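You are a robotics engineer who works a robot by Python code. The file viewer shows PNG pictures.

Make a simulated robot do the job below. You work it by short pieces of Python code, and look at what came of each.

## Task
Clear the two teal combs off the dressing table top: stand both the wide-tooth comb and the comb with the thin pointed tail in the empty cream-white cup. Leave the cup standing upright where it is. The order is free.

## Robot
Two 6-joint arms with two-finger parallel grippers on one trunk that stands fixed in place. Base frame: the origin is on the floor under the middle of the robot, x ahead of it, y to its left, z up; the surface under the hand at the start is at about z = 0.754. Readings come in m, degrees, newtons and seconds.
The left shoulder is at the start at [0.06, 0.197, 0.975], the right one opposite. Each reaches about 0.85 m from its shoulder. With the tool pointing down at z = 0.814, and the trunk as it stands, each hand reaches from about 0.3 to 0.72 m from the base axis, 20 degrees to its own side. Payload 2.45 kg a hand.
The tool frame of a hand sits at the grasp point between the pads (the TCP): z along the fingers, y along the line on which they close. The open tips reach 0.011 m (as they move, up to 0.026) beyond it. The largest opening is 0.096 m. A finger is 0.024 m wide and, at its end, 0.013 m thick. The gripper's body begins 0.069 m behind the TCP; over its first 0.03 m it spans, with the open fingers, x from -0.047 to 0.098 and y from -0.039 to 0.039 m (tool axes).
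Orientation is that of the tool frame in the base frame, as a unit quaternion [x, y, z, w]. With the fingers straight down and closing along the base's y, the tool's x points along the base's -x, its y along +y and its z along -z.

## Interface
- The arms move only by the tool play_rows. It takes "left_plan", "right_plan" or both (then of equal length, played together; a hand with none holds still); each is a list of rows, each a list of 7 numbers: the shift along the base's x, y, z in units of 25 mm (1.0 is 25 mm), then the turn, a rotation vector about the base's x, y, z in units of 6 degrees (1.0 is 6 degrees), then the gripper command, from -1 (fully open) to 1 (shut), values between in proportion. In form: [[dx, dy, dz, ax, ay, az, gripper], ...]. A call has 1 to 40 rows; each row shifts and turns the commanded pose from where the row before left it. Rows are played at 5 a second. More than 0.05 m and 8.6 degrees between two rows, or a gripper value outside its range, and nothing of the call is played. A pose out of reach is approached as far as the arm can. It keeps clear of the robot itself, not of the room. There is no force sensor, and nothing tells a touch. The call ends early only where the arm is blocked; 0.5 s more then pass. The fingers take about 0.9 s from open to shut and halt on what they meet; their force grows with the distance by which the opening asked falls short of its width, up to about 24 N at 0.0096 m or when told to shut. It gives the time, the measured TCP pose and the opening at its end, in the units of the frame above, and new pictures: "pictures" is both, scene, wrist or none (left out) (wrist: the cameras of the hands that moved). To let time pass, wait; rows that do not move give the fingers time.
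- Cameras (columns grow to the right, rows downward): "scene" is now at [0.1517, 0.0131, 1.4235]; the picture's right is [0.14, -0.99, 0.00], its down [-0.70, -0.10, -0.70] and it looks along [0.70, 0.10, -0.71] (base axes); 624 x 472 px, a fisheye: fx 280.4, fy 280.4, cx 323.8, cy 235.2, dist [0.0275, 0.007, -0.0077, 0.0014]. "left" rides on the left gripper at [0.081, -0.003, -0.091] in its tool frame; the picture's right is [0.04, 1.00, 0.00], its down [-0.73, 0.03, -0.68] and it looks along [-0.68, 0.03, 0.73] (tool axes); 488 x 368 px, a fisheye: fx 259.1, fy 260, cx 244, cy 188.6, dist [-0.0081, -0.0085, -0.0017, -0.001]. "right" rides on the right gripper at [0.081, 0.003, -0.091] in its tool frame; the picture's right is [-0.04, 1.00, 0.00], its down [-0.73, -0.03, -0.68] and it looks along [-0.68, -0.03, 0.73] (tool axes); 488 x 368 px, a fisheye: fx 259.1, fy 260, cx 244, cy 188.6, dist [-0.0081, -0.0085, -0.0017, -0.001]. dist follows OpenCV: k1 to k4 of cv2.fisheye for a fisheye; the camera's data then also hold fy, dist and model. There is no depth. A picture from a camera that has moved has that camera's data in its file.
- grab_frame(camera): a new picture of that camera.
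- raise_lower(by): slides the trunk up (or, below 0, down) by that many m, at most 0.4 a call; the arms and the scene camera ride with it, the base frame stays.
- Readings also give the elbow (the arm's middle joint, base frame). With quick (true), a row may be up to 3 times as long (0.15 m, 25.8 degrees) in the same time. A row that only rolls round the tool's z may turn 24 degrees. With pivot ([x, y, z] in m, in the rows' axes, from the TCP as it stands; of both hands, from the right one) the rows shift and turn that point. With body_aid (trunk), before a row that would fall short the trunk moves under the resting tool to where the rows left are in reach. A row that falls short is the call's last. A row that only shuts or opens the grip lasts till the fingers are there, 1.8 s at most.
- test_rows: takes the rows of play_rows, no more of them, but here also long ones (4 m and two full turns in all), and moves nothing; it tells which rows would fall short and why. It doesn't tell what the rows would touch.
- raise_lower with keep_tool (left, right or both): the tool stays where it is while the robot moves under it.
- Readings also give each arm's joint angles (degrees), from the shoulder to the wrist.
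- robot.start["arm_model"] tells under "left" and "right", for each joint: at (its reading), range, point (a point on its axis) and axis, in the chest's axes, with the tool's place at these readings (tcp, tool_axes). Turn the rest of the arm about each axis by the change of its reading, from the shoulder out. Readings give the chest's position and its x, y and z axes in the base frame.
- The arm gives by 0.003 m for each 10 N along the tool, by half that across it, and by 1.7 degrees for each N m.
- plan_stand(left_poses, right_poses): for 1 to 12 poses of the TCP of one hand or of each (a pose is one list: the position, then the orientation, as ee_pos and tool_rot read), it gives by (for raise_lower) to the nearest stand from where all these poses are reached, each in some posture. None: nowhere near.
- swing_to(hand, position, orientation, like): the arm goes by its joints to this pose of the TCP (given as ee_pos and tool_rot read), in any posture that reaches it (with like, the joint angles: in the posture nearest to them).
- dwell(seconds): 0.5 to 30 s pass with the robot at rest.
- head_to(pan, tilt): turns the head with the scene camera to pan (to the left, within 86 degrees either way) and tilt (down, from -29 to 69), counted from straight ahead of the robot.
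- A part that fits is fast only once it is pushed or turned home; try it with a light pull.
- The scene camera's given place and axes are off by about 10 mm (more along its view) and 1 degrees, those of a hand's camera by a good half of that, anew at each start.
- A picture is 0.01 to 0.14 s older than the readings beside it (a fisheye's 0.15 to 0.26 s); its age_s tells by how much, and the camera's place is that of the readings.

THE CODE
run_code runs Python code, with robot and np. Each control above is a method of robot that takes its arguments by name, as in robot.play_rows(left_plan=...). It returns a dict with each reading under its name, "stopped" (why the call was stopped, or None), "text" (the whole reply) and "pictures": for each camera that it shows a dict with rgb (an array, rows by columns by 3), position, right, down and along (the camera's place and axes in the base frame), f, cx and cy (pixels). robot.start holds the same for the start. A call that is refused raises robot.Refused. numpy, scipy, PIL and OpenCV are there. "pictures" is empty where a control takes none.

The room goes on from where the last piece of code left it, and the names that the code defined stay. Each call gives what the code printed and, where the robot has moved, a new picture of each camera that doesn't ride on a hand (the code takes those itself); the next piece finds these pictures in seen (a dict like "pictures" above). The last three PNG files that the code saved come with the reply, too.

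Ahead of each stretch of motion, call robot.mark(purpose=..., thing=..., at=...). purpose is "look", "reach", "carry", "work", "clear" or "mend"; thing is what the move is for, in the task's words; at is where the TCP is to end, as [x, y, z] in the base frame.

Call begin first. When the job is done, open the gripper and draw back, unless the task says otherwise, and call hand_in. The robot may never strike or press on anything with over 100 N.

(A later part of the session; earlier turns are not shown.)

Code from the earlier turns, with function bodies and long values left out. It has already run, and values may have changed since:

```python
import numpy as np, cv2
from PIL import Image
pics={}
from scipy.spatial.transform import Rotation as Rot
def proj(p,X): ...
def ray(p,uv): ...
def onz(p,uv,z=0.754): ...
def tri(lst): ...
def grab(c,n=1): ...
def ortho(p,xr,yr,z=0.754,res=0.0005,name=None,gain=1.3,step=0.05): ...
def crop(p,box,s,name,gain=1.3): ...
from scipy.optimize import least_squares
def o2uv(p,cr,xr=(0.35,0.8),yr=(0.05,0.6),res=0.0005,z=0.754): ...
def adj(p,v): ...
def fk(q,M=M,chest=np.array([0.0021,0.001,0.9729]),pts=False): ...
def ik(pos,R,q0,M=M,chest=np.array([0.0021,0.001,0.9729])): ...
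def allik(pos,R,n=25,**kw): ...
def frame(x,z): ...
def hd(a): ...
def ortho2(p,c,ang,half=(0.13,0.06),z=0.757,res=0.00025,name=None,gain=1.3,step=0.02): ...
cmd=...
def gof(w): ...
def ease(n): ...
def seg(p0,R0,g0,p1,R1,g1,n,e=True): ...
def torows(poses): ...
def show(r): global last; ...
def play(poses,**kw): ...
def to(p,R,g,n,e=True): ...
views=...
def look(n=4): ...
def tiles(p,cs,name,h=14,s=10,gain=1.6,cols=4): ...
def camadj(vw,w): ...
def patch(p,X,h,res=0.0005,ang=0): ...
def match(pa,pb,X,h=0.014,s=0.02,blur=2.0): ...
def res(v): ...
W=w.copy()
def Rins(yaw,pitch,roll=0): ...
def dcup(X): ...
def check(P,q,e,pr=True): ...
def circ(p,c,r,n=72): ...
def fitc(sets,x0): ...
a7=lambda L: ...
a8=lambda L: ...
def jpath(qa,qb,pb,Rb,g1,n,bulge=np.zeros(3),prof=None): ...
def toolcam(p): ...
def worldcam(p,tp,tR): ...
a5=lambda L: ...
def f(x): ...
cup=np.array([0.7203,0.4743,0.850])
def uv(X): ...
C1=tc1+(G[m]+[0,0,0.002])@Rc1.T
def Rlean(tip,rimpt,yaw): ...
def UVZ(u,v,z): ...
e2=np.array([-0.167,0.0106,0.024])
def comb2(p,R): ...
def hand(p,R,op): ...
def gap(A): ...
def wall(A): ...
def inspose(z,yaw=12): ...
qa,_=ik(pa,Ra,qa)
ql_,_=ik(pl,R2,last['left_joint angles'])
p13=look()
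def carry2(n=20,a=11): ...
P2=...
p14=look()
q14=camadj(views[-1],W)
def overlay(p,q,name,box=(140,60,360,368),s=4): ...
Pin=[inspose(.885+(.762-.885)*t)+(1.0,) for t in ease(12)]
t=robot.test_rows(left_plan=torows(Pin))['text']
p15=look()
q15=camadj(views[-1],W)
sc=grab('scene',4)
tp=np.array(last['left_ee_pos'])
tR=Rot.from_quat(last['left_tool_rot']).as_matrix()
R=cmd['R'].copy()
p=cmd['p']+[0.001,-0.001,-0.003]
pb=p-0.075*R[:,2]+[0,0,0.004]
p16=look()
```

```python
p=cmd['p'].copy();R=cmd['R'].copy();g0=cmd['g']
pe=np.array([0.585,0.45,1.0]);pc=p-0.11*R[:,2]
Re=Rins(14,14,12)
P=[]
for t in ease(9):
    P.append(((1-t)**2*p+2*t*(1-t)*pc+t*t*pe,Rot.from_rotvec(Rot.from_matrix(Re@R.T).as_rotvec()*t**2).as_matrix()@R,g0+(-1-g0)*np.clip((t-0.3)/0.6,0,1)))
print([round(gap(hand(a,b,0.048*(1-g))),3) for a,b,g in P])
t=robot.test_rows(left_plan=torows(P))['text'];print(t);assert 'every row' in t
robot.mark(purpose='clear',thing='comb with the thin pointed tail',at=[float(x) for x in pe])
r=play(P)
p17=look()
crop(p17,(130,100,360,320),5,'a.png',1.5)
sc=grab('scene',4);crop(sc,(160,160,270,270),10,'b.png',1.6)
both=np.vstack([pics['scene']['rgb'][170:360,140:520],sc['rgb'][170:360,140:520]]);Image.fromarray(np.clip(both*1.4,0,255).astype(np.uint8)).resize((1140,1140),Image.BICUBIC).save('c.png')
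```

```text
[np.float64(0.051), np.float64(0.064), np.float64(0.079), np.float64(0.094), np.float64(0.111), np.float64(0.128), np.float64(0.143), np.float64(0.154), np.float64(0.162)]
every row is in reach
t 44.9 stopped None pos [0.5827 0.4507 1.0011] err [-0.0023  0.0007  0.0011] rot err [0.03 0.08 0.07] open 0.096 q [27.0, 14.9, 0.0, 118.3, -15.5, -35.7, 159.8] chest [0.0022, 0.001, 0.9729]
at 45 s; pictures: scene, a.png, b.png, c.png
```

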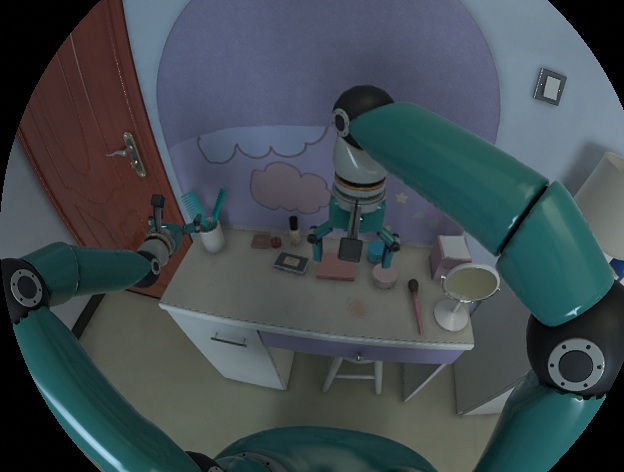

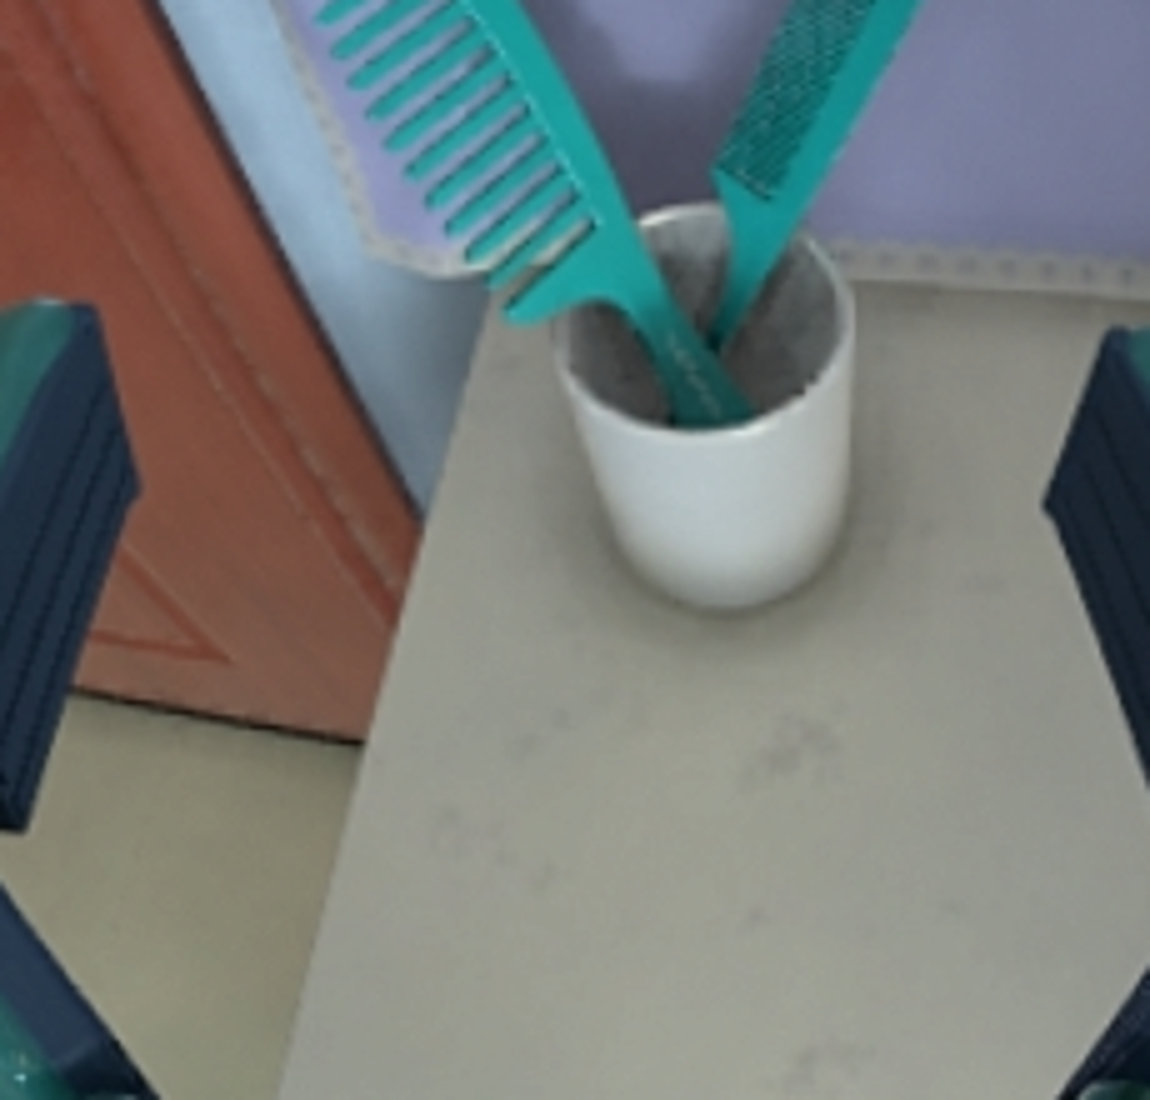

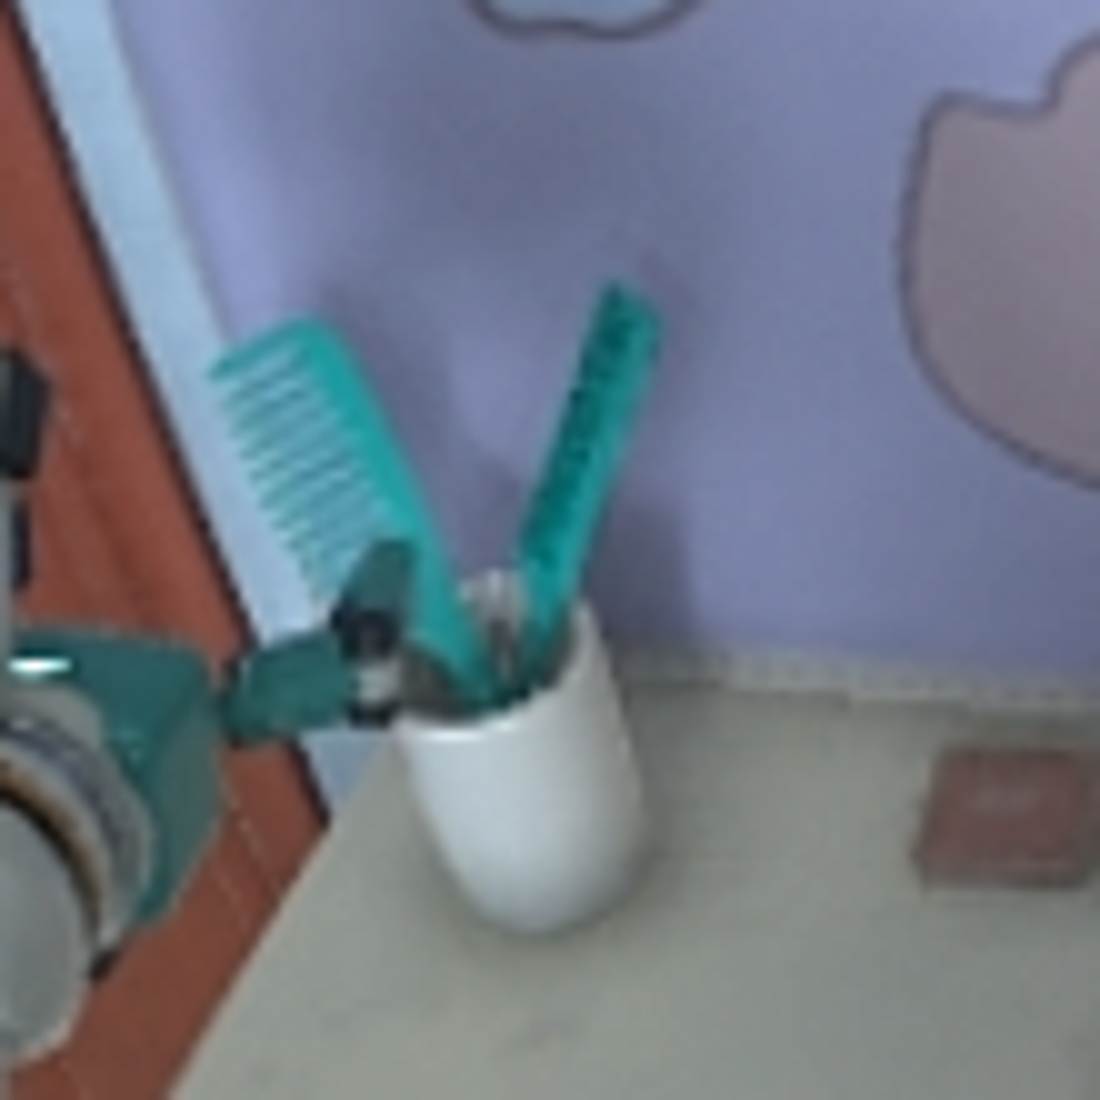

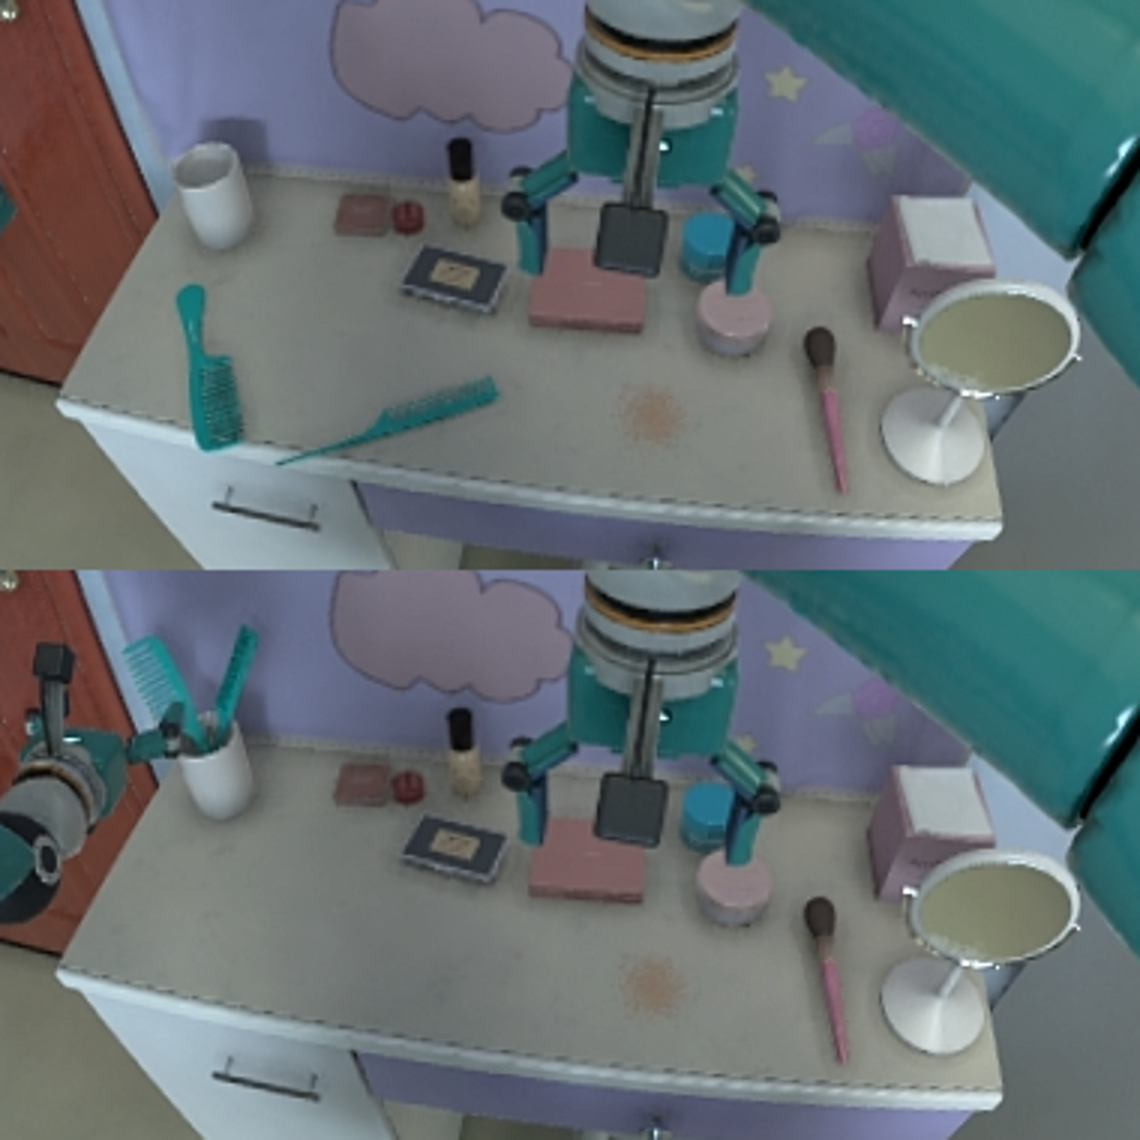

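```python
q16=camadj(views[-2],W);q17=camadj(views[-1],W)
b4=lambda L:np.array([(100+x/4-.5,40+y/4-.5) for x,y in L])
c5=lambda L:np.array([(130+x/5-.5,60+y/5-.5) for x,y in L])
d5=lambda L:np.array([(130+x/5-.5,100+y/5-.5) for x,y in L])
tc=toolcam(p13);mod=np.array([onz(tc,u,0.0225) for u in c5([(468,127),(678,130),(775,122),(487,855),(625,855)])])
u16=b4([(617,163),(733,197),(800,205),(547,715),(622,758)]);u17=d5([(713,170),(769,201)])
R0=Pin[-1][1];t0=Pin[-1][0]
def f(x):
    X=t0+x[:3]+mod@(Rot.from_rotvec(x[3:]).as_matrix()@R0).T
    return np.r_[(proj(q16,X)-u16).ravel(),(proj(q17,X[3:])-u17).ravel()]
s=least_squares(f,np.zeros(6));Rc=Rot.from_rotvec(s.x[3:]).as_matrix()@R0;t2=t0+s.x[:3]
print('resid',s.fun.round(1),'lean',np.degrees(np.arccos(Rc[2,0])),'tip',uv(t2+Rc@e2),'top',t2+Rc@[0.048,-0.0135,0.024],t2+Rc@[0.048,0.0135,0.024])
overlay(p17,q17,'a.png',box=(150,40,360,250),s=5)
```

```text
resid [ 0.3  0.5  0.7 -0.1 -1.   0.  -1.3 -0.2  1.   0.7  0.1 -1.4  0.9 -0.2] lean 31.708119486161298 tip [ 0.0213 -0.0199  0.7589] top [0.7894 0.4302 0.9489] [0.7781 0.407  0.9409]
at 45 s; pictures: a.png
```

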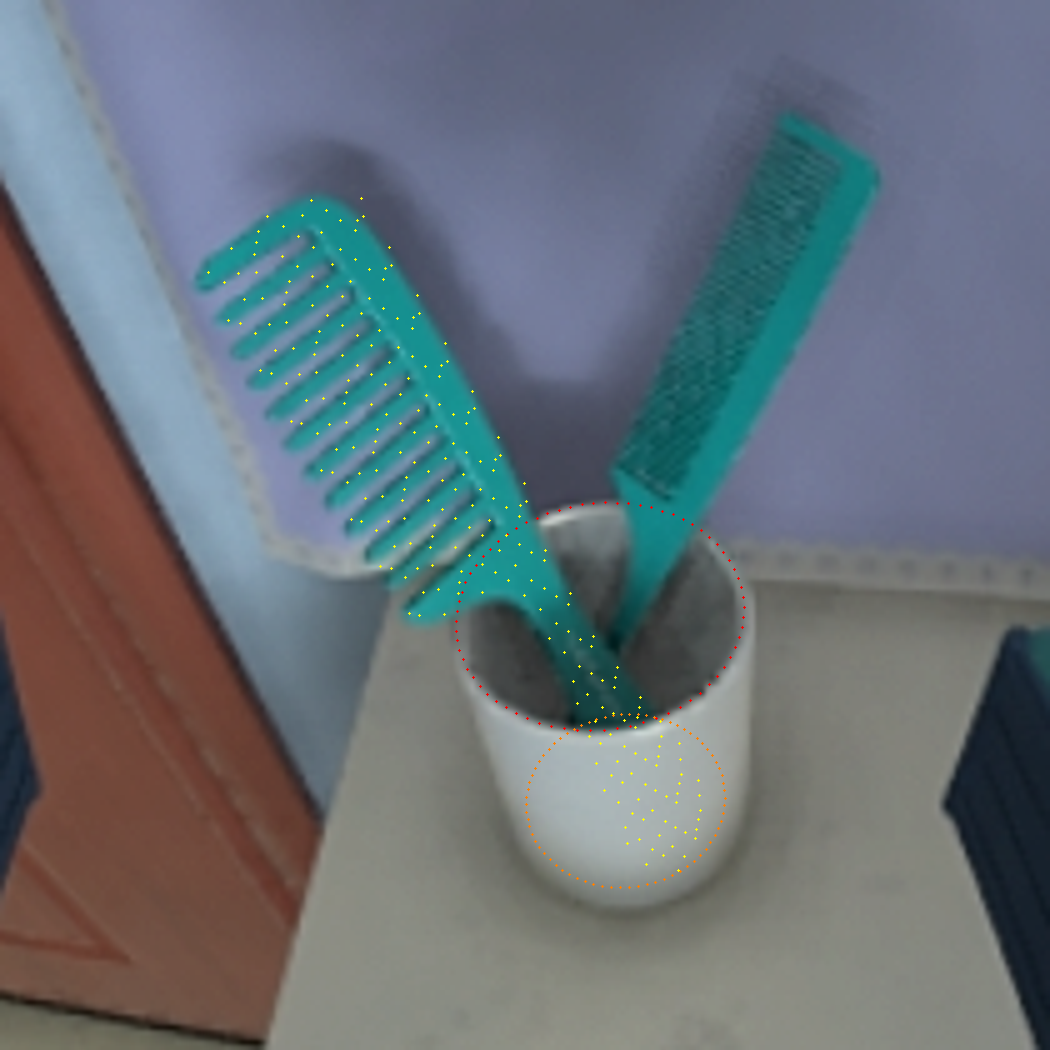

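Request:
hand_in()

```text
Handed in.
```

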